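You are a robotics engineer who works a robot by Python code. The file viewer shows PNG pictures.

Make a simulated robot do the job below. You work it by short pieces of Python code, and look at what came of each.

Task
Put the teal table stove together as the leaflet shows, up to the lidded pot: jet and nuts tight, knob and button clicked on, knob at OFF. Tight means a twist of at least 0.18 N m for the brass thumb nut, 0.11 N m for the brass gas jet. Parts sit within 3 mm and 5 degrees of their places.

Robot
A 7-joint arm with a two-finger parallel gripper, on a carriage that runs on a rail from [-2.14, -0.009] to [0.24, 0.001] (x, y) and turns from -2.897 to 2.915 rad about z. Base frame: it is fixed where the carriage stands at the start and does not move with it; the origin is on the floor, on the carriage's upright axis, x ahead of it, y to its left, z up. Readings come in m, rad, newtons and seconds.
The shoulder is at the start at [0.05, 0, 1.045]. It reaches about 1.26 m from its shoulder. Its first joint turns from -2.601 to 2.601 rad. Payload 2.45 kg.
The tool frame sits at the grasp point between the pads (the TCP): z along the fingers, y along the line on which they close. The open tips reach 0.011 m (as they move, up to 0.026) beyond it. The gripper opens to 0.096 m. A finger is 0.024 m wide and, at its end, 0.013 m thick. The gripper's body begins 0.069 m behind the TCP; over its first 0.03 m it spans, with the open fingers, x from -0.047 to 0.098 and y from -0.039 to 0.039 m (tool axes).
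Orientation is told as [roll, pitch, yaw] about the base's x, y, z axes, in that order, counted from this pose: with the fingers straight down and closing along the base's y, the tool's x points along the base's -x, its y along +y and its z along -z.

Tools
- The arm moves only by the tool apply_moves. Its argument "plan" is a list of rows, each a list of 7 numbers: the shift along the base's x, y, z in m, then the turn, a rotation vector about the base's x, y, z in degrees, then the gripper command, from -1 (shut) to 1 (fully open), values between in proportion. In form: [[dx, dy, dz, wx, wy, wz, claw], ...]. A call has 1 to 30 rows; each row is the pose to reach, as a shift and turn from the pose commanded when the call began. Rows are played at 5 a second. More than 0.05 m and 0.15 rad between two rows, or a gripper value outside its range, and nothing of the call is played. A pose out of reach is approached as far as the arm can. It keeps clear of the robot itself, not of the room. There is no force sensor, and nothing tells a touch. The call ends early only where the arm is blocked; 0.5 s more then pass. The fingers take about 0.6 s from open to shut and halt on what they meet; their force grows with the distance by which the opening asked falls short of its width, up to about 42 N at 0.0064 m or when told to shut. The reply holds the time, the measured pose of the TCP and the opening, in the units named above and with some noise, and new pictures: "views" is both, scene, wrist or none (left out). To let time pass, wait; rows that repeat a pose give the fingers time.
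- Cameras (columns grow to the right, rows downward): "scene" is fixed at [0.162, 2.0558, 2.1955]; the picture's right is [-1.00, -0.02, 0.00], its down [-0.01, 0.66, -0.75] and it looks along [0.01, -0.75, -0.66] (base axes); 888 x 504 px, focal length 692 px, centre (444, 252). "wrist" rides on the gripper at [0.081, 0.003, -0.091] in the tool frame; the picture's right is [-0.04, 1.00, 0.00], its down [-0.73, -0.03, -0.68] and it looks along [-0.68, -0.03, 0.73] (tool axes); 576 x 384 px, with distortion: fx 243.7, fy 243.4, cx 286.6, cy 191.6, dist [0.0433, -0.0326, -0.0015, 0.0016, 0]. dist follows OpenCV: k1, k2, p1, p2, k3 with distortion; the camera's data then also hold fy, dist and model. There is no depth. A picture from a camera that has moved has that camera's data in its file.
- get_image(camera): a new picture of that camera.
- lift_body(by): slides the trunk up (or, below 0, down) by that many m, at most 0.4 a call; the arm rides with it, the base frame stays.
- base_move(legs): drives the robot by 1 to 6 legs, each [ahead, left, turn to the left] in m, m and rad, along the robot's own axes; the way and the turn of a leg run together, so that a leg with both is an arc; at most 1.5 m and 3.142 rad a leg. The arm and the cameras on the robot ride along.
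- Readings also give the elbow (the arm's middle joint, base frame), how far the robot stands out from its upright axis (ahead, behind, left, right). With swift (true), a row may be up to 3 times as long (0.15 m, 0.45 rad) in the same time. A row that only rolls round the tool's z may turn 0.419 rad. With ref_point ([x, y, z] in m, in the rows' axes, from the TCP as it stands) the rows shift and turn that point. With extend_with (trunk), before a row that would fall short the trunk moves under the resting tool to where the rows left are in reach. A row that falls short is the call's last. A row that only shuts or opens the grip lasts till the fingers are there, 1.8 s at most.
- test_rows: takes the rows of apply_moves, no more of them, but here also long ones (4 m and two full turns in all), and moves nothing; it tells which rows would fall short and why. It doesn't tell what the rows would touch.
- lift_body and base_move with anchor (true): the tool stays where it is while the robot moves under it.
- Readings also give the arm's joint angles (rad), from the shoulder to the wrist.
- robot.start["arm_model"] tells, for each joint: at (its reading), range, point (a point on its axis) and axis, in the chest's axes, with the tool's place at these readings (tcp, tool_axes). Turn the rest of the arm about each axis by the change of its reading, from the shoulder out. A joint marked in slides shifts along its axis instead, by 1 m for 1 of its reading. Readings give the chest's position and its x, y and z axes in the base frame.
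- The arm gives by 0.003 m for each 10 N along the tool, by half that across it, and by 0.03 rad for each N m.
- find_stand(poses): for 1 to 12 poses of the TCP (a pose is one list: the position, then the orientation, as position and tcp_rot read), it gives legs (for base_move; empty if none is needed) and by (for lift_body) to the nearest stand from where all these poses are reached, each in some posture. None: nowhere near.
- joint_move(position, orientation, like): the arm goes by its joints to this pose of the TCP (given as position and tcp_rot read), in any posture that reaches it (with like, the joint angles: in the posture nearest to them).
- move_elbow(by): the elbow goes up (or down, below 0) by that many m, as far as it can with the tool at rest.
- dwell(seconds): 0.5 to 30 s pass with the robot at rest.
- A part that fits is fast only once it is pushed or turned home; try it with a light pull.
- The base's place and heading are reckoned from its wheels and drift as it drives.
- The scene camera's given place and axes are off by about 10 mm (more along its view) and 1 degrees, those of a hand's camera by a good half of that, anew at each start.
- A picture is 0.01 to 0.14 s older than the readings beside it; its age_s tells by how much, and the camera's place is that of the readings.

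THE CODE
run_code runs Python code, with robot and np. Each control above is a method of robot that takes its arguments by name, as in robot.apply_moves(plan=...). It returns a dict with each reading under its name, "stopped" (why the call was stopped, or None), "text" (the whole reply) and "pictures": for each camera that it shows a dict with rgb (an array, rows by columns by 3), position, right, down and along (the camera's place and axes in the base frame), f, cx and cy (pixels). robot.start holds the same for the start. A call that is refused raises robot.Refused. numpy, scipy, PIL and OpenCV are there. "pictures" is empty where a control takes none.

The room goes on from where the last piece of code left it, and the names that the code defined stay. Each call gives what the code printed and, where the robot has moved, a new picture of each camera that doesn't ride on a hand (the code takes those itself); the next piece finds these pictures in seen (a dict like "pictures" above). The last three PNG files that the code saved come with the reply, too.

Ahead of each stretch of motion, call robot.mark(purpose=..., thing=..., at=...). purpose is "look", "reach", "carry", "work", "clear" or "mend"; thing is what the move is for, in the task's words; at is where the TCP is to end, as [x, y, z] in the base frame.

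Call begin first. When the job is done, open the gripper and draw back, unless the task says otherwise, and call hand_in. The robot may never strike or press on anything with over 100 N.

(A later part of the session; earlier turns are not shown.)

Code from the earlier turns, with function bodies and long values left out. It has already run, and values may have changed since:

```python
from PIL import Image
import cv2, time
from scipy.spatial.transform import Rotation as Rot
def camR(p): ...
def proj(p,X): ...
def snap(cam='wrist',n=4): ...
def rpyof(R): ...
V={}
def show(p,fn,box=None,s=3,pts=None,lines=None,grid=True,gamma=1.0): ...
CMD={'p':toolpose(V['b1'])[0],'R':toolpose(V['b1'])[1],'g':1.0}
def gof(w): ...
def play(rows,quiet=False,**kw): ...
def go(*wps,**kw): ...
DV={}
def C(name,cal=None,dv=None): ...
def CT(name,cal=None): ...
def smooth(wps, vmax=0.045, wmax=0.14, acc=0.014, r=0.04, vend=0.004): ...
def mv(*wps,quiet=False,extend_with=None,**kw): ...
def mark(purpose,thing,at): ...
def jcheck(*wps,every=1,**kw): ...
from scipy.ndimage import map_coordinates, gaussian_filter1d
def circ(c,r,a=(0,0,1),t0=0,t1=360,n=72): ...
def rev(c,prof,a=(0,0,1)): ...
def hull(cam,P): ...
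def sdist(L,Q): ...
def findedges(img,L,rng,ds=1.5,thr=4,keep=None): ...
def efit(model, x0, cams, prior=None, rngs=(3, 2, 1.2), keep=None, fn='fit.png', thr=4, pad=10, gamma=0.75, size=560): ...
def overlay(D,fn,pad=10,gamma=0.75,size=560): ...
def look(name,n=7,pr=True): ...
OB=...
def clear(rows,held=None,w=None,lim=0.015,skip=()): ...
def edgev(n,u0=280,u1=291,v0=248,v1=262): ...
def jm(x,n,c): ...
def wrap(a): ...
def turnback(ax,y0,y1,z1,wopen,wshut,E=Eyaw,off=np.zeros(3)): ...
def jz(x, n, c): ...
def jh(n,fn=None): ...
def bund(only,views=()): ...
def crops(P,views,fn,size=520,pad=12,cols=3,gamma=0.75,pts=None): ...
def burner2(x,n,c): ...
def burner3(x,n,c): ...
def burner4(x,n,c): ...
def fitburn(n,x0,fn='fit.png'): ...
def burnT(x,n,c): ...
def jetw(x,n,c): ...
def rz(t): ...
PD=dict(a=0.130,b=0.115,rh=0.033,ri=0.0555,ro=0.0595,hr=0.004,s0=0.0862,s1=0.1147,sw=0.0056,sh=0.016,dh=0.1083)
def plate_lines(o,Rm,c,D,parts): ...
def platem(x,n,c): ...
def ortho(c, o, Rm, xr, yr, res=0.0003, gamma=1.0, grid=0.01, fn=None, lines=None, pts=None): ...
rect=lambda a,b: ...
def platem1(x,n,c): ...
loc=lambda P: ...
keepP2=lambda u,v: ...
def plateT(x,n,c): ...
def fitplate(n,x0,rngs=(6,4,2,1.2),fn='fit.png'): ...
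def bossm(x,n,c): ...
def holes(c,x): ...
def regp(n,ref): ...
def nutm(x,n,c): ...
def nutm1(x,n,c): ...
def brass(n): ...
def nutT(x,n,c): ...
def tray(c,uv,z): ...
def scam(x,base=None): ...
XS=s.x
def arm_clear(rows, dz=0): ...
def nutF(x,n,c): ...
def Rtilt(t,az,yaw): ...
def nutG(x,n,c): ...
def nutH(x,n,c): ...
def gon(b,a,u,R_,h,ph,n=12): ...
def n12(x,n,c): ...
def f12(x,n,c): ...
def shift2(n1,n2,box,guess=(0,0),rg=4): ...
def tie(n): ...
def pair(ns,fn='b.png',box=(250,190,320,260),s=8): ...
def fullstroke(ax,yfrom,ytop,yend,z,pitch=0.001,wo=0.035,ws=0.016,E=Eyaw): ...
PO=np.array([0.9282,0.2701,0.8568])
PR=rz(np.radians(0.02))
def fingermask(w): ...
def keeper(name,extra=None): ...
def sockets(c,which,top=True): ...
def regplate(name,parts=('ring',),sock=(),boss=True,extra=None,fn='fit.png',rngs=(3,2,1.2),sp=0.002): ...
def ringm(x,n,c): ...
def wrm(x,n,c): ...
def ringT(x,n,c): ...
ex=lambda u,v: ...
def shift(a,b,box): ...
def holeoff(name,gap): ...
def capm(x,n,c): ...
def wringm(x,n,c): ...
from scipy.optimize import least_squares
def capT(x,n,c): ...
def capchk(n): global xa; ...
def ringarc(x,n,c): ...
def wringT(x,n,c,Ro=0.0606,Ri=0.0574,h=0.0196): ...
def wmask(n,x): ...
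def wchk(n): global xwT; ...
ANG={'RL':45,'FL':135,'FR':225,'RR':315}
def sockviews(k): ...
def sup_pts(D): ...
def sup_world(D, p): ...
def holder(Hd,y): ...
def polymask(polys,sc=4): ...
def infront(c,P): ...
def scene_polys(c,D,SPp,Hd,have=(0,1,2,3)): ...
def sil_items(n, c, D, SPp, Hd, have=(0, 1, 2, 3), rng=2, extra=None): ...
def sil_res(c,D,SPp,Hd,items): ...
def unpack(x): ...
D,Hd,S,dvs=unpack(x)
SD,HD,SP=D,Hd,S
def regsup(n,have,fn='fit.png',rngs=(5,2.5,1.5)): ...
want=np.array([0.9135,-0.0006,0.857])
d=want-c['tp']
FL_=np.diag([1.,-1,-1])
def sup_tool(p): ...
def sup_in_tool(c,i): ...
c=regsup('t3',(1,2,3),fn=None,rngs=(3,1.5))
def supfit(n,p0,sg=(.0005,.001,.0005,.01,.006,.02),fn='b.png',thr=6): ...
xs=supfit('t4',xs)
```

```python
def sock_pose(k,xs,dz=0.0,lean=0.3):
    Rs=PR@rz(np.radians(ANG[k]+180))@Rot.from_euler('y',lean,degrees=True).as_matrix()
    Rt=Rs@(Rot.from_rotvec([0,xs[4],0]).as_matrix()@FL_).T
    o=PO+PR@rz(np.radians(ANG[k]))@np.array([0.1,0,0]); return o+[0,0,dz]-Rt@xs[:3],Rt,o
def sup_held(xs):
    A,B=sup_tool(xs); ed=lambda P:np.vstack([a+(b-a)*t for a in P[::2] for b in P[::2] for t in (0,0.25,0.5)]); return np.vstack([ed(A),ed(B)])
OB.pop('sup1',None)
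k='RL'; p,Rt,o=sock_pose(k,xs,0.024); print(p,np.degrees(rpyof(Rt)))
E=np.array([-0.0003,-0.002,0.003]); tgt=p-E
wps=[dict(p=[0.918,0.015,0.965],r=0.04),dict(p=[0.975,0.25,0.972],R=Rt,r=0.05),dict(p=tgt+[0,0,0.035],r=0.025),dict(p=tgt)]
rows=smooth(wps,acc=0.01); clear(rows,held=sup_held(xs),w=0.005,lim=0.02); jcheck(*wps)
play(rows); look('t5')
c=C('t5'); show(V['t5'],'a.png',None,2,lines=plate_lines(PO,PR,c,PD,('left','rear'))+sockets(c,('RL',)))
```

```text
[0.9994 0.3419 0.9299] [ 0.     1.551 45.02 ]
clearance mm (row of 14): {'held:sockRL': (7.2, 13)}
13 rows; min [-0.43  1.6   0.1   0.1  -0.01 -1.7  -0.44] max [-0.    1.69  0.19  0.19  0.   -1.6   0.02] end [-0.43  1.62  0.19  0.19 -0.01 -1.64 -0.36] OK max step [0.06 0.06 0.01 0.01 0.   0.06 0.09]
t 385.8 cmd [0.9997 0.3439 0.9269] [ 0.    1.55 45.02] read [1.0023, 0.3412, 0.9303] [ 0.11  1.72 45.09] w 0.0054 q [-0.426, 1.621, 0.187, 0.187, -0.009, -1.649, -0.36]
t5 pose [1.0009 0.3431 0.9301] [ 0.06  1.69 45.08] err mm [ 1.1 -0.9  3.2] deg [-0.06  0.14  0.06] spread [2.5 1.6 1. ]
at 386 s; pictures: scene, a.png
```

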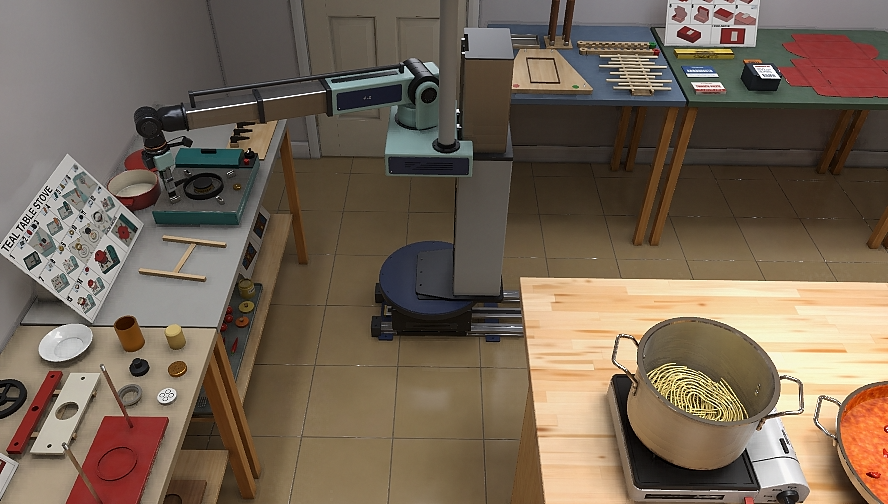

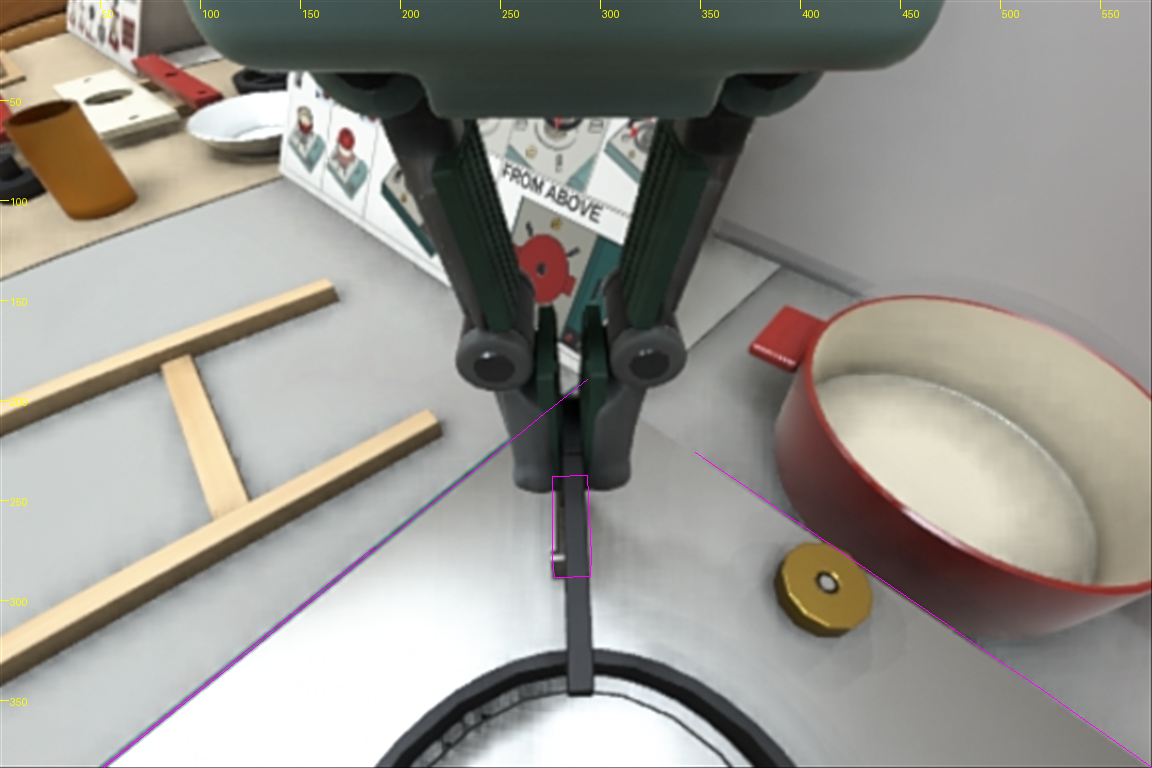

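```python
def visline(c,P):
    Xc=(P-c['position'])@camR(c); ok=(Xc[:,2]>0.03)&(np.abs(Xc[:,0]/Xc[:,2])<1.3)&(np.abs(Xc[:,1]/Xc[:,2])<0.9); return ok
def regsock(n,k,xs,edges=None,extra=None,fn='fit.png',held=True,rngs=(3,2,1.2)):
    T=lambda P: np.atleast_2d(P)@PR.T+PO; a,b=PD['a'],PD['b']; c0=C(n,dv=np.zeros(6))
    ed={'right':((-a,-b),(a,-b)),'front':((-a,-b),(-a,b)),'rear':((a,-b),(a,b)),'left':((-a,b),(a,b))}
    edges=edges or {'RL':('left','rear'),'FL':('left','front'),'FR':('front','right'),'RR':('rear',)}[k]
    L3=[]
    for e in edges:
        P=T(np.c_[np.linspace(*ed[e],60),np.zeros(60)]); P=P[visline(c0,P)]
        if len(P)>2: L3.append(P)
    t=np.radians(ANG[k]+np.linspace(-60,60,60)); W=T(np.c_[0.0606*np.cos(t),0.0606*np.sin(t),np.full(60,0.0198)]); W=W[visline(c0,W)]
    M=cv2.dilate(polymask([hull(CT(n),np.vstack(sup_tool(xs)))],1),np.ones((5,5),np.uint8)) if held else np.zeros((384,576),np.uint8)
    def m(x,nn,c):
        cc=C(n,dv=x[:6]); return [proj(cc,P) for P in L3]+[proj(cc,W+[x[6]-0.0003,x[7]-0.0003,0])]+sockets(cc,(k,))
    x=efit(m,np.zeros(8),{n:c0},prior=[.0012]*3+[.002]*3+[.0003]*2,keep={n:keeper(n,lambda u,v:not M[int(round(v)),int(round(u))] and (extra is None or extra(u,v)))},fn=fn,size=1000,thr=5,rngs=rngs,pad=-40)
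    DV[n]=x[:6]; c=C(n); leg=c['tp']+c['tR']@xs[:3]; Rs=PR@rz(np.radians(ANG[k])); o=PO+Rs@[0.1,0,0]
    Rw=c['tR']@Rot.from_rotvec(xs[3:]).as_matrix()@FL_; e=np.degrees(Rot.from_matrix((Rs@rz(np.pi)).T@Rw).as_rotvec())
    print('err',((c['tp']-V[n]['cmd']['p'])*1e3).round(1),'leg - socket: world',((leg-o)*1e3).round(2),'radial/tang',((Rs.T@(leg-o))[:2]*1e3).round(2),'rot (roll,pitch,yaw)',e.round(2)); return leg-o
xs=supfit('t5',xs,fn=None)
d=regsock('t5','RL',xs)
show(V['t5'],'a.png',(255,215,315,305),10,gamma=0.7,lines=sockets(C('t5'),('RL',)))
```

```text
fit [-0.0001 -0.0005  0.0494 -0.0013 -0.0344  0.0096] sd [0.0004 0.0005 0.0008 0.0092 0.0078 0.007 ] rms px 0.56 n 142
leg bottom in tool mm [-0.11 -0.48 49.42] rot deg [-0.08 -1.97  0.55] change [ 0.06 -0.11  0.32] [-0.   -0.12  0.31]
fit [ 0.0006 -0.0001 -0.0009  0.0008  0.0002 -0.      0.0007 -0.0001] sd [0.0021 0.0012 0.0017 0.0005 0.0004 0.0006 0.0003 0.0003] rms px 0.26 n 509
err [ 1.9 -0.7  3.2] leg - socket: world [ 2.15  1.15 23.87] radial/tang [ 2.34 -0.71] rot (roll,pitch,yaw) [-0.15  0.3  -0.54]
at 386 s; pictures: fit.png, a.png
```

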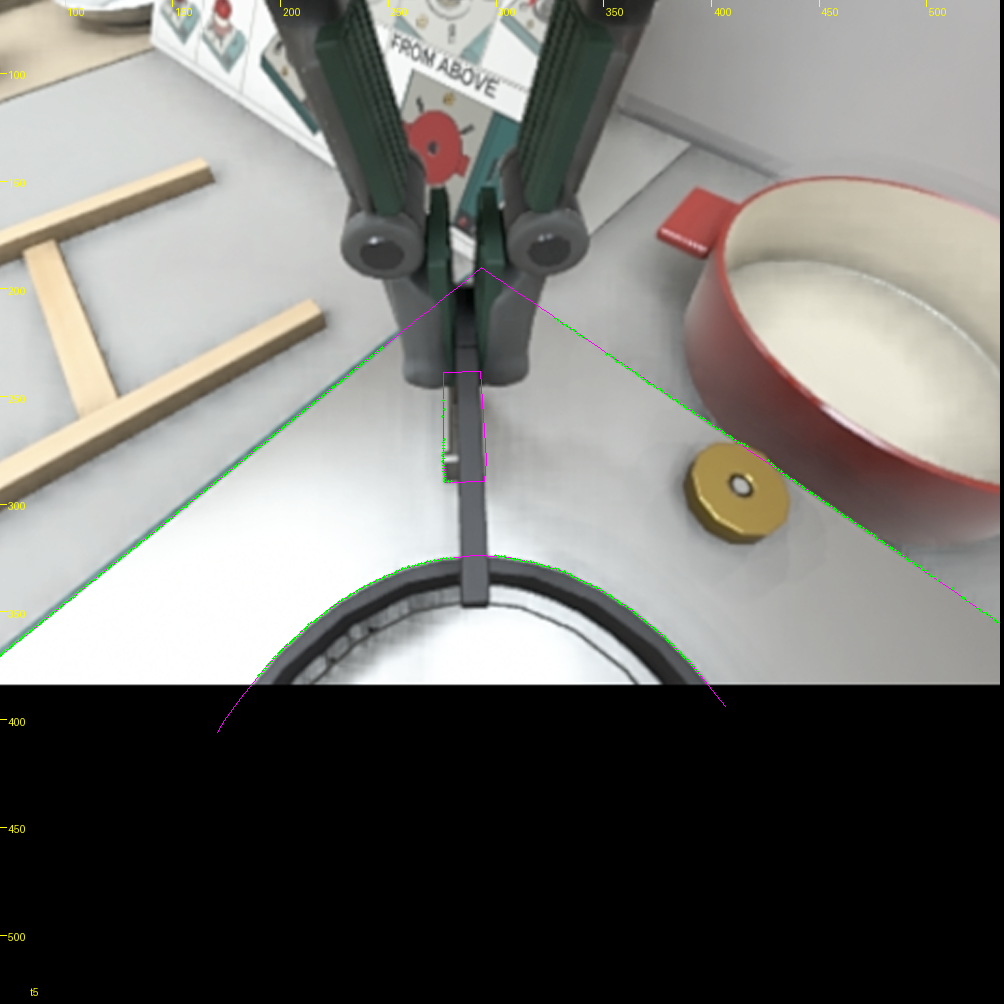

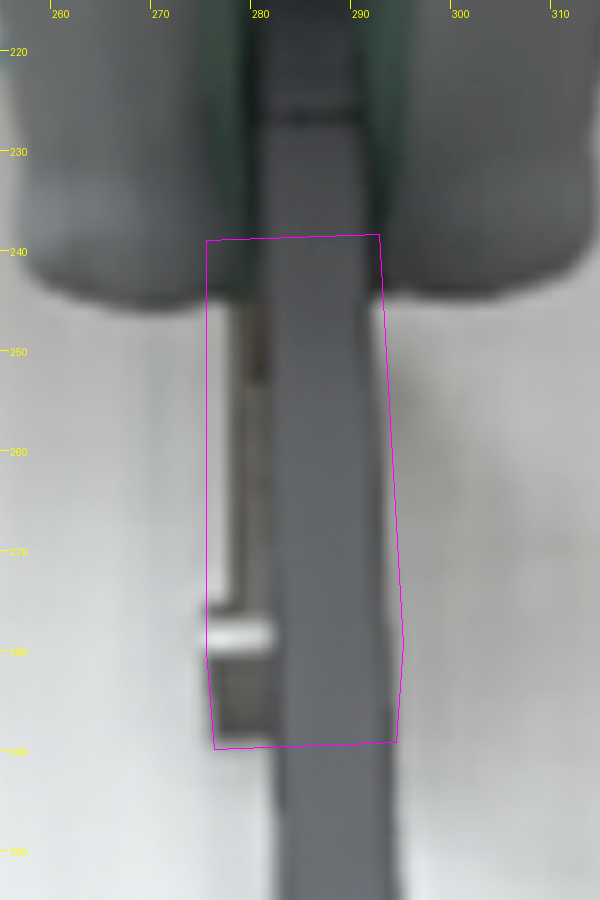

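```python
import matplotlib
def supprof(n):
    v=np.arange(185,360,0.25); u=285.3+(v-196)*(290-285.3)/(343-196)
    g=V[n]['rgb'].astype(float).mean(2); pr=np.mean([map_coordinates(g,[v,u+du],order=3) for du in np.arange(-2,2.1,0.5)],0); return v,pr
def supfeat(n):
    v,pr=supprof(n); d=gaussian_filter1d(pr,2,order=1); dd=gaussian_filter1d(pr,3,order=2)
    def pk(a,lo,hi):
        m=(v>=lo)&(v<=hi); i=np.where(m)[0][np.argmax(a[m])]; return v[i]+0.25*0.5*(a[i-1]-a[i+1])/(a[i-1]-2*a[i]+a[i+1])
    far=pk(-d,190,208); seam=pk(dd,215,236); bot=pk(d,334,356); top=pk(-d,bot-7,bot-2.5); return np.array([far,seam,top,bot])
def supfeat_model(p):
    w,H,L,d1,ch=[SD[k] for k in ('w','H','L','d1','ch')]; Rm=Rot.from_rotvec(p[3:]).as_matrix()@FL_
    P=np.array([[-w/2+ch,0,H],[-w/2,0,H-ch],[w/2,0,H],[L,0,H],[L,0,H-d1]])@Rm.T+p[:3]; v=proj(CT('t4'),P)[:,1]; return np.array([min(v[0],v[1]),*v[2:]])
for n in ['t2','t3','t4','t5']: print(n,supfeat(n).round(2))
xs4=sup_in_tool(C('t2'),0); print('model',supfeat_model(xs4).round(2))
J=np.array([(supfeat_model(xs4+np.eye(6)[i]*h)-supfeat_model(xs4)) for i,h in [(0,.001),(2,.001),(4,np.radians(1))]]).T; print(J.round(2))
pair(['t3','t4','t5'],'a.png',box=(255,180,320,355),s=6)
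```

```text
Traceback (most recent call last):
  File "code238", line 1, in <module>
    import matplotlib
ModuleNotFoundError: No module named 'matplotlib'
at 386 s; pictures: none, as the robot has not moved
```

```python
def supprof(n):
    v=np.arange(185,360,0.25); u=285.3+(v-196)*(290-285.3)/(343-196)
    g=V[n]['rgb'].astype(float).mean(2); pr=np.mean([map_coordinates(g,[v,u+du],order=3) for du in np.arange(-2,2.1,0.5)],0); return v,pr
def supfeat(n):
    v,pr=supprof(n); d=gaussian_filter1d(pr,2,order=1); dd=gaussian_filter1d(pr,3,order=2)
    def pk(a,lo,hi):
        m=(v>=lo)&(v<=hi); i=np.where(m)[0][np.argmax(a[m])]; return v[i]+0.25*0.5*(a[i-1]-a[i+1])/(a[i-1]-2*a[i]+a[i+1])
    far=pk(-d,190,208); seam=pk(dd,215,236); bot=pk(d,334,356); top=pk(-d,bot-7,bot-2.5); return np.array([far,seam,top,bot])
def supfeat_model(p):
    w,H,L,d1,ch=[SD[k] for k in ('w','H','L','d1','ch')]; Rm=Rot.from_rotvec(p[3:]).as_matrix()@FL_
    P=np.array([[-w/2+ch,0,H],[-w/2,0,H-ch],[w/2,0,H],[L,0,H],[L,0,H-d1]])@Rm.T+p[:3]; v=proj(CT('t4'),P)[:,1]; return np.array([min(v[0],v[1]),*v[2:]])
for n in ['t2','t3','t4','t5']: print(n,supfeat(n).round(2))
xs4=sup_in_tool(C('t2'),0); print('model',supfeat_model(xs4).round(2))
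J=np.array([(supfeat_model(xs4+np.eye(6)[i]*h)-supfeat_model(xs4)) for i,h in [(0,.001),(2,.001),(4,np.radians(1))]]).T; print(J.round(2))
pair(['t3','t4','t5'],'a.png',box=(255,180,320,355),s=6)
```

```text
t2 [195.73 223.23 337.73 343.59]
t3 [195.79 223.22 338.95 344.48]
t4 [195.8  223.22 339.02 344.5 ]
t5 [196.82 226.77 345.08 348.22]
model [195.95 223.38 338.57 343.  ]
[[ 1.34  1.22 -0.67]
 [ 1.73  1.25 -1.56]
 [ 3.42  0.76 -3.3 ]
 [ 3.25  0.68 -2.71]]
at 386 s; pictures: a.png
```

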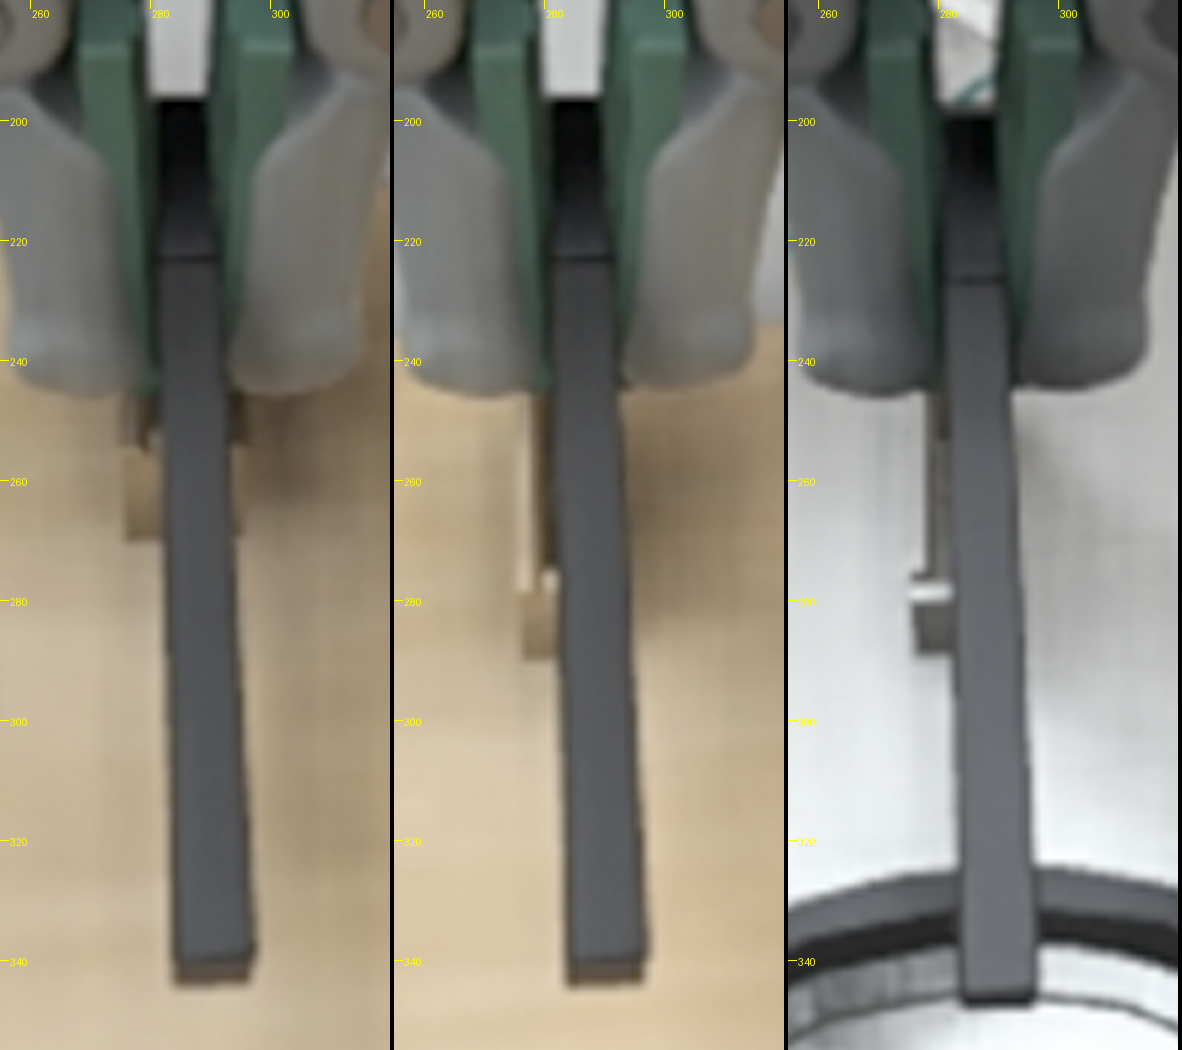

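```python
for n in ['t4','t5']:
    v,pr=supprof(n); print(n,[(float(a),int(b)) for a,b in zip(v,pr) if 193<=a<=202 and a%0.5==0]); print(n,[(float(a),int(b)) for a,b in zip(v,pr) if 336<=a<=352 and a%0.5==0])
def width_at(n,vv,uc):
    u=np.arange(uc-12,uc+12,0.1); im=V[n]['rgb'].astype(float); pr=np.mean([np.stack([map_coordinates(im[...,k],[np.full_like(u,vv+d),u],order=3) for k in range(3)],-1) for d in (-1,0,1)],0)
    g=np.linalg.norm(gaussian_filter1d(pr,5,axis=0,order=1),axis=1); l=np.argmax(g*(u<uc-3)*(u>uc-9)); r_=np.argmax(g*(u>uc+3)*(u<uc+9)); return round(u[l],1),round(u[r_],1),round(u[r_]-u[l],1)
for n in ['t2','t3','t4','t5']: print(n,[width_at(n,vv,285.3+(vv-196)*4.7/147) for vv in (296,305,312,320,340)])
snap('scene',6) if False else None
```

```text
t4 [(193.0, 178), (193.5, 180), (194.0, 180), (194.5, 175), (195.0, 155), (195.5, 117), (196.0, 70), (196.5, 30), (197.0, 5), (197.5, -1), (198.0, 1), (198.5, 2), (199.0, 2), (199.5, 3), (200.0, 3), (200.5, 3), (201.0, 3), (201.5, 3), (202.0, 3)]
t4 [(336.0, 62), (336.5, 62), (337.0, 62), (337.5, 62), (338.0, 62), (338.5, 59), (339.0, 53), (339.5, 47), (340.0, 44), (340.5, 46), (341.0, 50), (341.5, 51), (342.0, 51), (342.5, 49), (343.0, 52), (343.5, 65), (344.0, 87), (344.5, 116), (345.0, 144), (345.5, 167), (346.0, 180), (346.5, 182), (347.0, 179), (347.5, 177), (348.0, 175), (348.5, 174), (349.0, 174), (349.5, 174), (350.0, 175), (350.5, 176), (351.0, 177), (351.5, 178), (352.0, 180)]
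t5 [(193.0, 143), (193.5, 132), (194.0, 119), (194.5, 109), (195.0, 103), (195.5, 100), (196.0, 94), (196.5, 81), (197.0, 66), (197.5, 54), (198.0, 43), (198.5, 32), (199.0, 20), (199.5, 10), (200.0, 4), (200.5, 2), (201.0, 2), (201.5, 2), (202.0, 2)]
t5 [(336.0, 80), (336.5, 80), (337.0, 80), (337.5, 80), (338.0, 80), (338.5, 80), (339.0, 80), (339.5, 81), (340.0, 81), (340.5, 82), (341.0, 82), (341.5, 82), (342.0, 81), (342.5, 82), (343.0, 83), (343.5, 83), (344.0, 78), (344.5, 68), (345.0, 55), (345.5, 43), (346.0, 31), (346.5, 22), (347.0, 26), (347.5, 54), (348.0, 104), (348.5, 167), (349.0, 218), (349.5, 235), (350.0, 235), (350.5, 236), (351.0, 240), (351.5, 242), (352.0, 243)]
t2 [(np.float64(282.6), np.float64(295.8), np.float64(13.2)), (np.float64(282.8), np.float64(296.7), np.float64(13.9)), (np.float64(283.1), np.float64(296.9), np.float64(13.8)), (np.float64(283.2), np.float64(297.4), np.float64(14.2)), (np.float64(283.5), np.float64(297.3), np.float64(13.8))]
t3 [(np.float64(282.4), np.float64(295.7), np.float64(13.3)), (np.float64(282.8), np.float64(295.8), np.float64(13.0)), (np.float64(283.0), np.float64(296.5), np.float64(13.5)), (np.float64(283.1), np.float64(296.9), np.float64(13.8)), (np.float64(283.3), np.float64(297.6), np.float64(14.3))]
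t4 [(np.float64(282.3), np.float64(295.5), np.float64(13.2)), (np.float64(282.5), np.float64(295.7), np.float64(13.2)), (np.float64(282.8), np.float64(296.1), np.float64(13.3)), (np.float64(283.1), np.float64(296.9), np.float64(13.8)), (np.float64(283.2), np.float64(297.1), np.float64(13.9))]
t5 [(np.float64(282.1), np.float64(294.6), np.float64(12.5)), (np.float64(282.3), np.float64(295.4), np.float64(13.1)), (np.float64(282.7), np.float64(295.7), np.float64(13.0)), (np.float64(283.0), np.float64(295.8), np.float64(12.8)), (np.float64(282.8), np.float64(296.9), np.float64(14.1))]
at 386 s; pictures: none, as the robot has not moved
```

```python
xs4=sup_in_tool(C('t2'),0); xs4[[1,3,5]]=[-0.0003,0,0.003]
def supdelta(p0,f0,f1,sig=(0.3,0.1,0.15,0.4)):
    mk=lambda d:p0+np.array([d[0],0,d[1],0,d[2],0])
    s=least_squares(lambda d:np.r_[(supfeat_model(mk(d))-supfeat_model(p0)-(np.array(f1)-f0))/sig,d/[0.003,0.004,0.15]],np.zeros(3),x_scale=[.001,.001,.02])
    sd=np.sqrt(np.diag(np.linalg.inv(s.jac.T@s.jac)))
    print('dx,dz mm',(s.x[:2]*1e3).round(2),'dpitch',np.degrees(s.x[2]).round(2),'sd',(sd[:2]*1e3).round(2),np.degrees(sd[2]).round(2),'res',s.fun[:4].round(1))
    p=mk(s.x); R0m=Rot.from_rotvec(p0[3:]).as_matrix()@FL_; R1=Rot.from_rotvec(p[3:]).as_matrix()@FL_; q=np.array([0,0,0.033]); print('grip-centre point moved mm',((R1@q+p[:3]-R0m@q-p0[:3])*1e3).round(2)); return p
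f4=np.array([195.8,223.22,339.02,344.4])
for f5 in ([198.6,226.77,345.05,348.0],[198.6,226.77,345.05,348.6],[198.2,226.77,345.05,348.3],[199,226.77,345.05,348.3]): p=supdelta(xs4,f4,f5)
p=supdelta(xs4,f4,[198.6,226.77,345.05,348.3])
ct=CT('t5'); show(V['t5'],'a.png',(255,185,320,355),6,gamma=0.6,lines=[hull(ct,P) for P in sup_tool(p)])
c=seen['scene']; show(c,'b.png',(135,150,215,215),12,gamma=0.7)
```

```text
dx,dz mm [0.08 0.83] dpitch -1.54 sd [0.48 0.14] 0.51 res [-2.   0.7 -1.3  3.1]
grip-centre point moved mm [0.97 0.   0.87]
dx,dz mm [0.47 0.76] dpitch -1.15 sd [0.48 0.14] 0.51 res [-1.4  0.5 -0.9  2.2]
grip-centre point moved mm [1.14 0.   0.79]
dx,dz mm [-0.2   0.77] dpitch -1.88 sd [0.47 0.14] 0.51 res [-1.3  0.5 -0.9  2.1]
grip-centre point moved mm [0.89 0.   0.82]
dx,dz mm [0.75 0.81] dpitch -0.82 sd [0.48 0.14] 0.51 res [-2.1  0.8 -1.3  3.1]
grip-centre point moved mm [1.23 0.   0.83]
dx,dz mm [0.28 0.8 ] dpitch -1.35 sd [0.48 0.14] 0.51 res [-1.7  0.6 -1.1  2.6]
grip-centre point moved mm [1.05 0.   0.83]
at 386 s; pictures: a.png, b.png
```

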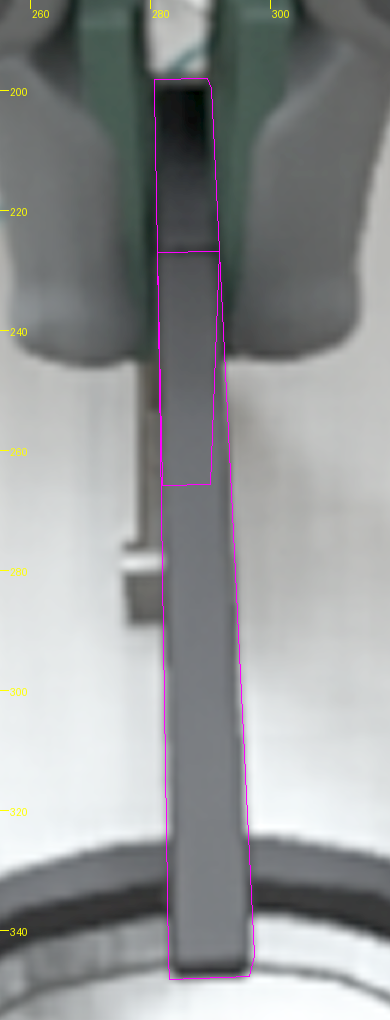

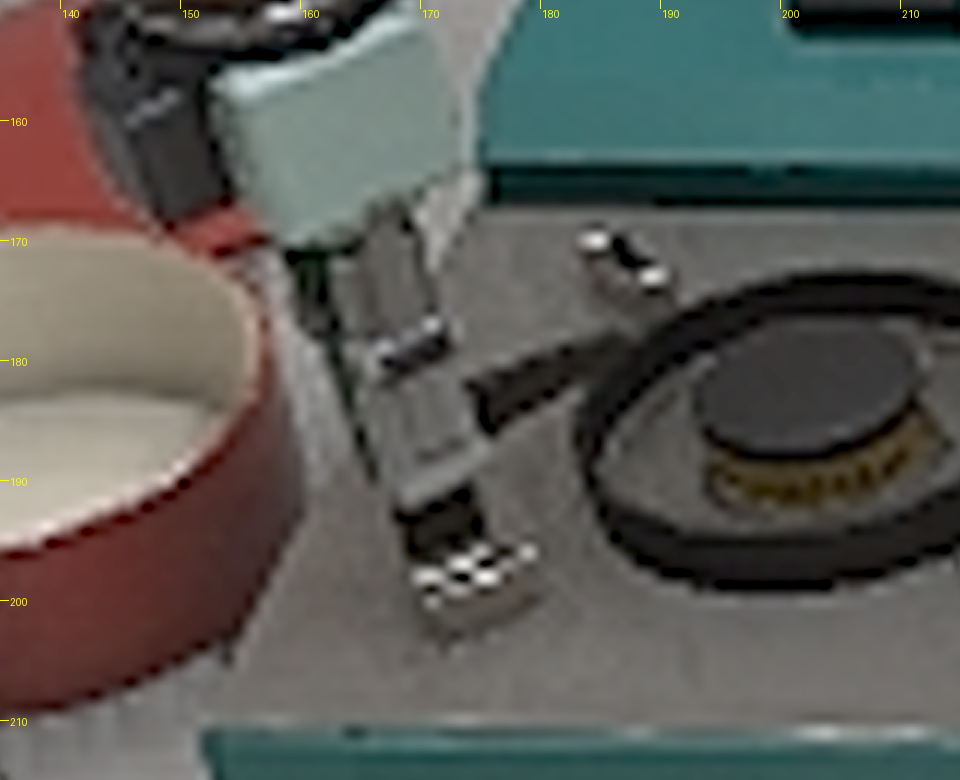

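```python
sc=snap('scene',16)
cs=scam(XS,sc)
c=C('t5')
def W(p): return [P@c['tR'].T+c['tp'] for P in sup_tool(p)]
pA=xs4+np.array([0.00028,0,0.0008,0,np.radians(-1.35),0]); pB=xs4+np.array([-0.003,0,0.0008,0,np.radians(-4.7),0])
print(supfeat_model(pB)-supfeat_model(xs4))
Ls=lambda p:[hull(cs,P) for P in W(p)]+sockets(cs,('RL','RR'))+[proj(cs,circ(PO+[0,0,0.0198],0.0606))]
ims=[show(sc,None,(160,165,200,210),14,gamma=0.7,lines=L) for L in (None,Ls(pA),Ls(pB))]
I=Image.new('RGB',(3*564,630)); [I.paste(a,(i*564,0)) for i,a in enumerate(ims)]; I.save('a.png')
```

```text
[0.3765 3.289  4.9946 2.7168]
at 386 s; pictures: a.png
```

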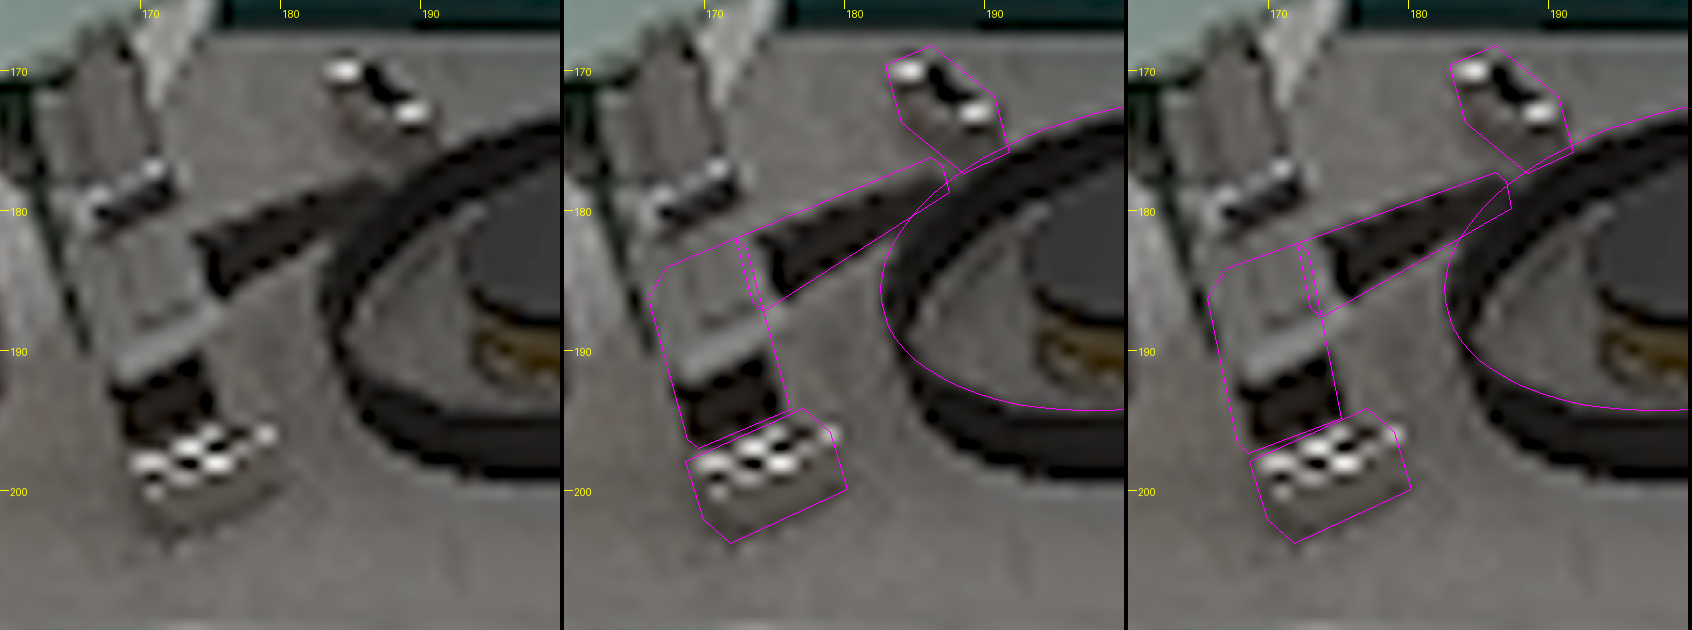

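```python
def scene_off(sc):
    cs=scam(XS,sc)
    return efit(lambda x,n,c:[hull(cs,rev(PO+[-0.0003,-0.0003,0],[(0.0606,0),(0.0606,0.0198)]))+x*1000],np.zeros(2),{'s':sc},rngs=(1.5,1),thr=8,fn=None)*1000
off=scene_off(sc); print('scene offset px',off)
def segs(p):
    w,H,L,d1,d2,t=[SD[k] for k in ('w','H','L','d1','d2','t')]; Rm=Rot.from_rotvec(p[3:]).as_matrix()@FL_
    A,B=W(p); return hull(cs,A)+off,hull(cs,B)+off
pM=(pA+pB)/2
La,Lb=segs(pM)
Qa=findedges(sc['rgb'],La,1.3,ds=0.5,thr=8,keep=lambda u,v:(u<171 and 192.8<v<195.8) or (u>173.5 and 190.8<v<193.8))
Qb=findedges(sc['rgb'],Lb,1.3,ds=0.5,thr=8,keep=lambda u,v:176<u<(185 if v<181 else 181.5))
f5=np.array([198.6,226.77,345.05,348.3])
mk=lambda d:xs4+np.array([d[0],0,d[1],0,d[2],0])
def f(d):
    La,Lb=segs(mk(d)); return np.r_[sdist(La+d[3:5],Qa)/0.35,sdist(Lb+d[3:5],Qb)/0.45,(supfeat_model(mk(d))-supfeat_model(xs4)-(f5-f4))/[0.5,0.1,0.15,0.5],d[3:5]/0.2]
s=least_squares(f,np.zeros(5),x_scale=[.001,.001,.02,1,1]); sd=np.sqrt(np.diag(np.linalg.inv(s.jac.T@s.jac)))
print(len(Qa),len(Qb),(s.x[:2]*1e3).round(2),np.degrees(s.x[2]).round(2),s.x[3:],'sd',sd[:2]*1e3,np.degrees(sd[2]),s.fun[-6:].round(1))
La,Lb=segs(mk(s.x)); show(sc,'a.png',(160,165,200,210),20,gamma=0.7,lines=[La+s.x[3:5],Lb+s.x[3:5]],pts=np.vstack([Qa,Qb]))
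```

```text
fit [-0.0001  0.0005] sd [0.0003 0.0002] rms px 0.32 n 72
scene offset px [-0.09    0.4729]
13 30 [-0.23  0.73] -1.94 [ 0.0098 -0.0273] sd [0.4518 0.138 ] 0.5008215827363952 [-1.7  0.4 -0.6  1.7  0.  -0.1]
at 386 s; pictures: a.png
```

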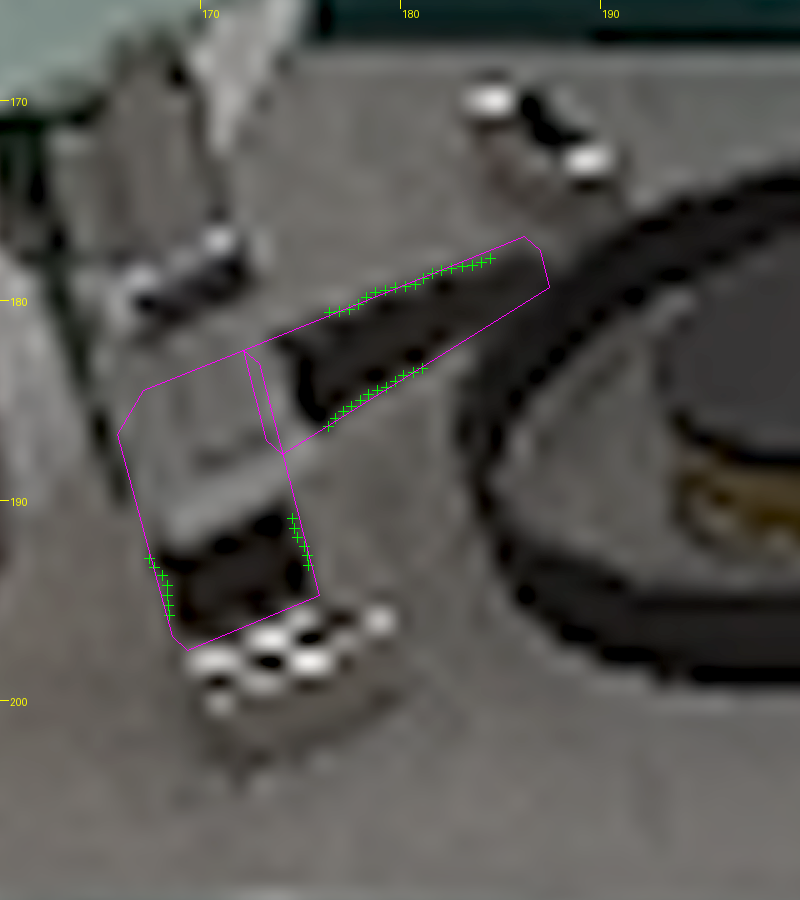

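```python
xs=mk([-0.0004,0.0007,np.radians(-2.1)]); 
p,Rt,o=sock_pose('RL',xs,0.0185); E=np.array([0.0007,-0.0013,0.0033])
mv(dict(p=p-E,R=Rt),vmax=0.004,wmax=0.02)
look('t6',pr=False); print(supfeat('t6').round(2))
d=regsock('t6','RL',xs)
```

```text
t 386.8 cmd [0.9995 0.3439 0.922 ] [ 0.    3.49 45.02] read [0.9991, 0.3416, 0.925] [ 0.11  3.61 45.09] w 0.0054 q [-0.428, 1.614, 0.188, 0.188, -0.021, -1.674, -0.358]
[196.86 226.81 345.12 348.18]
fit [ 0.0006 -0.0004 -0.0003  0.0016  0.0001 -0.0005  0.0008 -0.    ] sd [0.002  0.0018 0.0012 0.0004 0.0004 0.0005 0.0003 0.0002] rms px 0.25 n 541
err [ 0.4 -1.7  1.9] leg - socket: world [-0.39 -0.4  17.15] radial/tang [-0.56 -0.01] rot (roll,pitch,yaw) [-0.11  0.21 -0.14]
at 387 s; pictures: scene, fit.png
```

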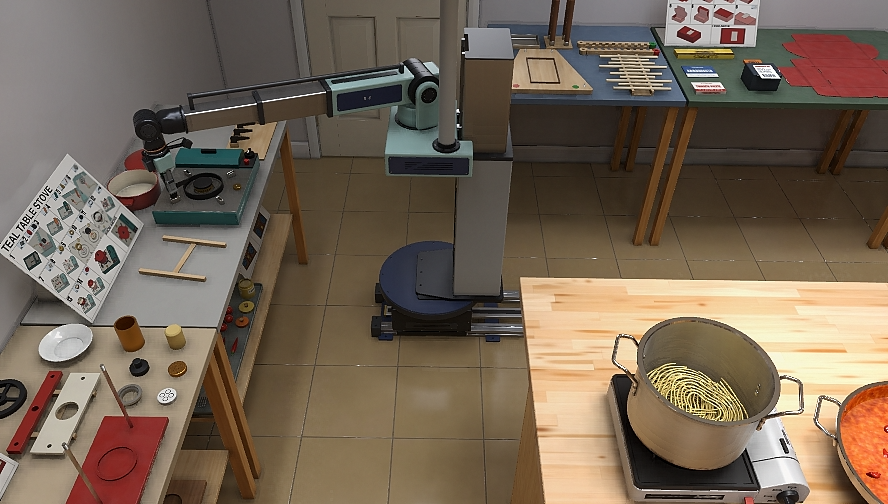

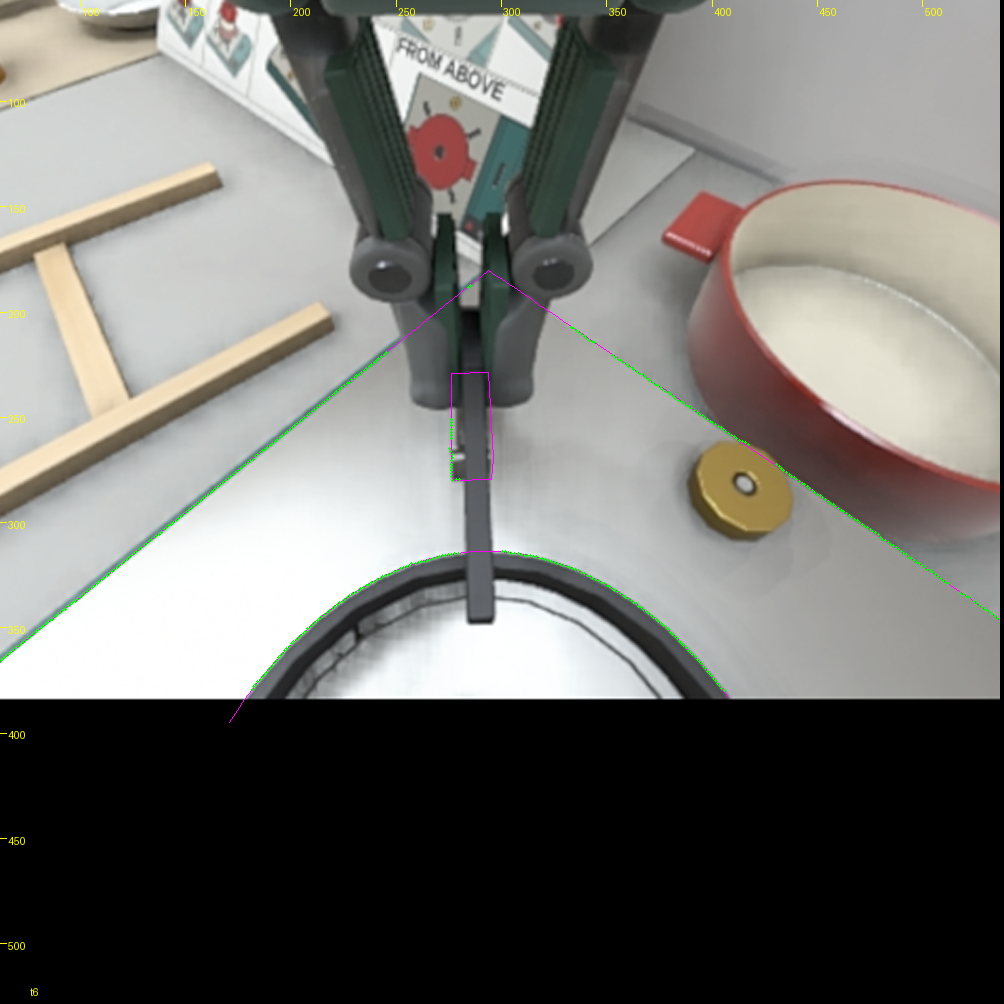

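```python
pn=supdelta(xs4,f4,supfeat('t6'),sig=(0.2,0.1,0.15,0.4))
sc=snap('scene',16); cs=scam(XS,sc); c=C('t6'); off=scene_off(sc)
La,Lb=segs(pn); La2,Lb2=segs(xs)
ims=[show(sc,None,(160,165,200,210),14,gamma=0.7,lines=L) for L in (None,[La,Lb],[La2,Lb2])]
I=Image.new('RGB',(3*564,630)); [I.paste(a,(i*564,0)) for i,a in enumerate(ims)]; I.save('a.png')
d=regsock('t6','RL',pn,fn=None)
```

```text
dx,dz mm [-1.82  0.61] dpitch -3.77 sd [0.36 0.13] 0.4 res [-0.2  0.1 -0.3  0.8]
grip-centre point moved mm [0.34 0.   0.74]
fit [-0.0002  0.0004] sd [0.0003 0.0002] rms px 0.29 n 71
fit [ 0.0006 -0.0004 -0.0003  0.0016  0.0001 -0.0005  0.0008 -0.    ] sd [0.002  0.0018 0.0012 0.0004 0.0004 0.0005 0.0003 0.0002] rms px 0.25 n 541
err [ 0.4 -1.7  1.9] leg - socket: world [ 0.62  0.61 17.15] radial/tang [ 0.87 -0.01] rot (roll,pitch,yaw) [-0.11  1.88 -0.14]
at 387 s; pictures: a.png
```

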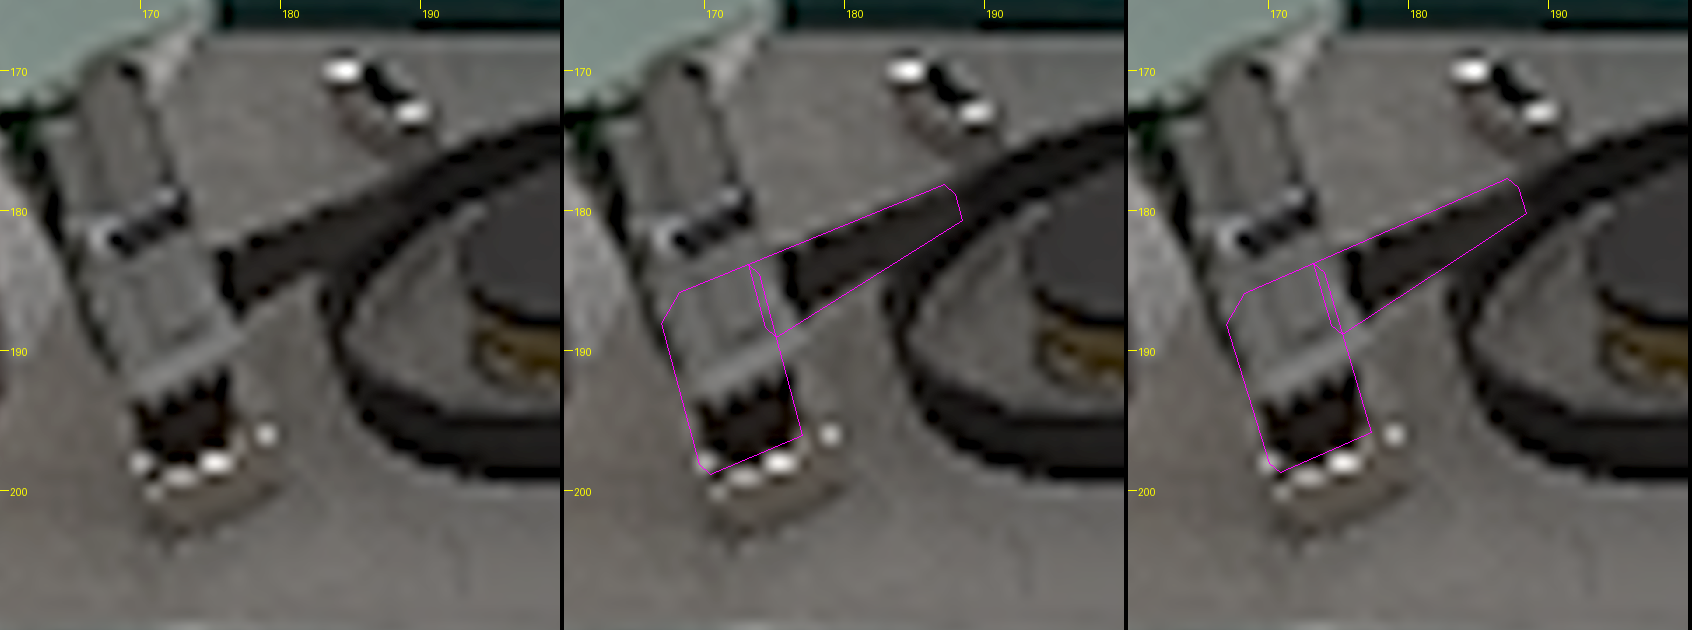

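```python
xs=pn
E=np.array([0.0004,-0.0017,0.0022])
p1,Rt,o=sock_pose('RL',xs,0.0172,lean=0.5); p2,_,_=sock_pose('RL',xs,0.007,lean=0.5)
rows=[(p1-E,Rt,CMD['g'])]+[(p1+(p2-p1)*t-E,Rt,CMD['g']) for t in (0.15,0.4,0.7,1.0)]
play(rows)
look('t7',pr=False); ff=supfeat('t7'); print(ff.round(2)); xs=supdelta(xs4,f4,ff,sig=(0.2,0.1,0.15,0.4))
d=regsock('t7','RL',xs)
```

```text
t 388.2 cmd [0.9997 0.3442 0.9115] [ 0.    4.97 45.02] read [0.9997, 0.3419, 0.9143] [ 0.    4.87 45.09] w 0.0054 q [-0.431, 1.602, 0.192, 0.192, -0.03, -1.682, -0.354]
[196.84 226.78 345.13 348.19]
dx,dz mm [-1.8   0.57] dpitch -3.76 sd [0.36 0.13] 0.4 res [-0.2  0.1 -0.3  0.8]
grip-centre point moved mm [0.36 0.   0.7 ]
fit [ 0.0016  0.0002 -0.0009  0.0004  0.0002 -0.0002  0.0009  0.    ] sd [0.0029 0.0014 0.0018 0.0004 0.0004 0.0005 0.0003 0.0002] rms px 0.28 n 552
err [ 0.5 -0.8  2.1] leg - socket: world [0.13 0.98 6.96] radial/tang [0.78 0.6 ] rot (roll,pitch,yaw) [-0.06  0.59 -0.19]
at 388 s; pictures: scene, fit.png
```

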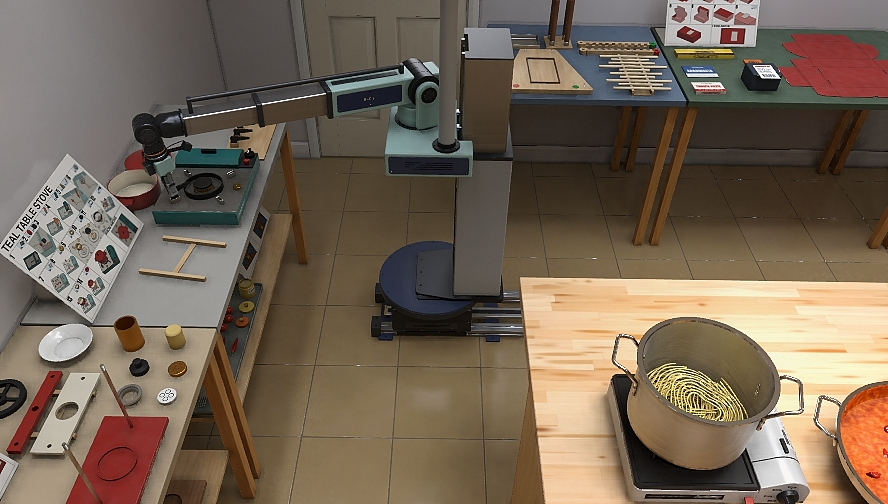

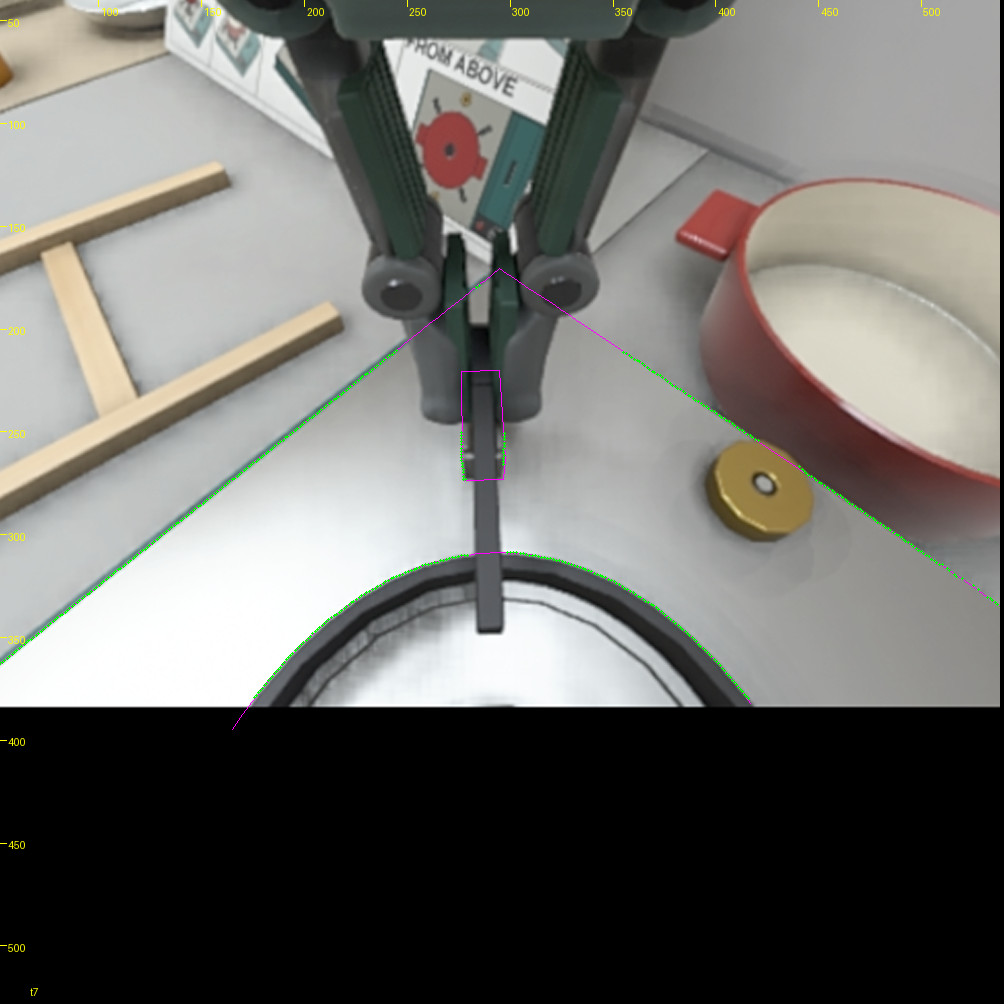

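```python
mv(dict(p=CMD['p']+[0,-0.0003,-0.008]),vmax=0.004)
look('t8',pr=False); ff=supfeat('t8'); print(ff.round(2)); xs=supdelta(xs4,f4,ff,sig=(0.2,0.1,0.15,0.4))
d=regsock('t8','RL',xs,fn=None)
if d[2]<0.0018:
    mark('clear','pot support',CMD['p']+[0,0,0.05])
    go(dict(g=gof(0.022)))
    look('t9',pr=False); ff=supfeat('t9'); print(ff.round(2)); x2=supdelta(xs4,f4,ff,sig=(0.2,0.1,0.15,0.4))
    d=regsock('t9','RL',x2)
```

```text
t 389.1 cmd [0.9997 0.3439 0.9035] [ 0.    4.97 45.02] read [0.9986, 0.3417, 0.907] [ 0.11  4.64 45.09] w 0.0054 q [-0.431, 1.593, 0.19, 0.19, -0.028, -1.672, -0.356]
[196.82 226.8  345.11 348.19]
dx,dz mm [-1.86  0.59] dpitch -3.82 sd [0.36 0.13] 0.4 res [-0.2  0.1 -0.3  0.7]
grip-centre point moved mm [0.33 0.   0.73]
fit [ 0.0009  0.0004 -0.0024  0.0021  0.0005  0.0007  0.0009  0.    ] sd [0.0026 0.0018 0.002  0.0004 0.0003 0.0005 0.0003 0.0002] rms px 0.34 n 555
err [ 0.7 -0.8  3.5] leg - socket: world [0.45 0.86 0.33] radial/tang [0.93 0.29] rot (roll,pitch,yaw) [-0.1   0.84 -0.2 ]
t 389.8 cmd [0.9997 0.3439 0.9035] [ 0.    4.97 45.02] read [0.9994, 0.3387, 0.9072] [ 0.06  5.1  45.09] w 0.022 q [-0.429, 1.592, 0.19, 0.19, -0.03, -1.677, -0.358]
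[193.51 224.46 342.38 343.49]
dx,dz mm [-4.87 -0.68] dpitch -6.6 sd [0.34 0.13] 0.4 res [-0.9  0.5 -1.2  3. ]
grip-centre point moved mm [-1.09  0.01 -0.35]
fit [ 0.0037  0.0002 -0.0007  0.0015 -0.     -0.0008  0.001   0.    ] sd [0.0026 0.0013 0.0016 0.0004 0.0003 0.0004 0.0003 0.0002] rms px 0.36 n 598
err [-0.3 -3.4  1.8] leg - socket: world [ 1.43  0.33 -0.34] radial/tang [ 1.24 -0.78] rot (roll,pitch,yaw) [-0.21  3.31 -0.18]
at 390 s; pictures: scene, fit.png
```

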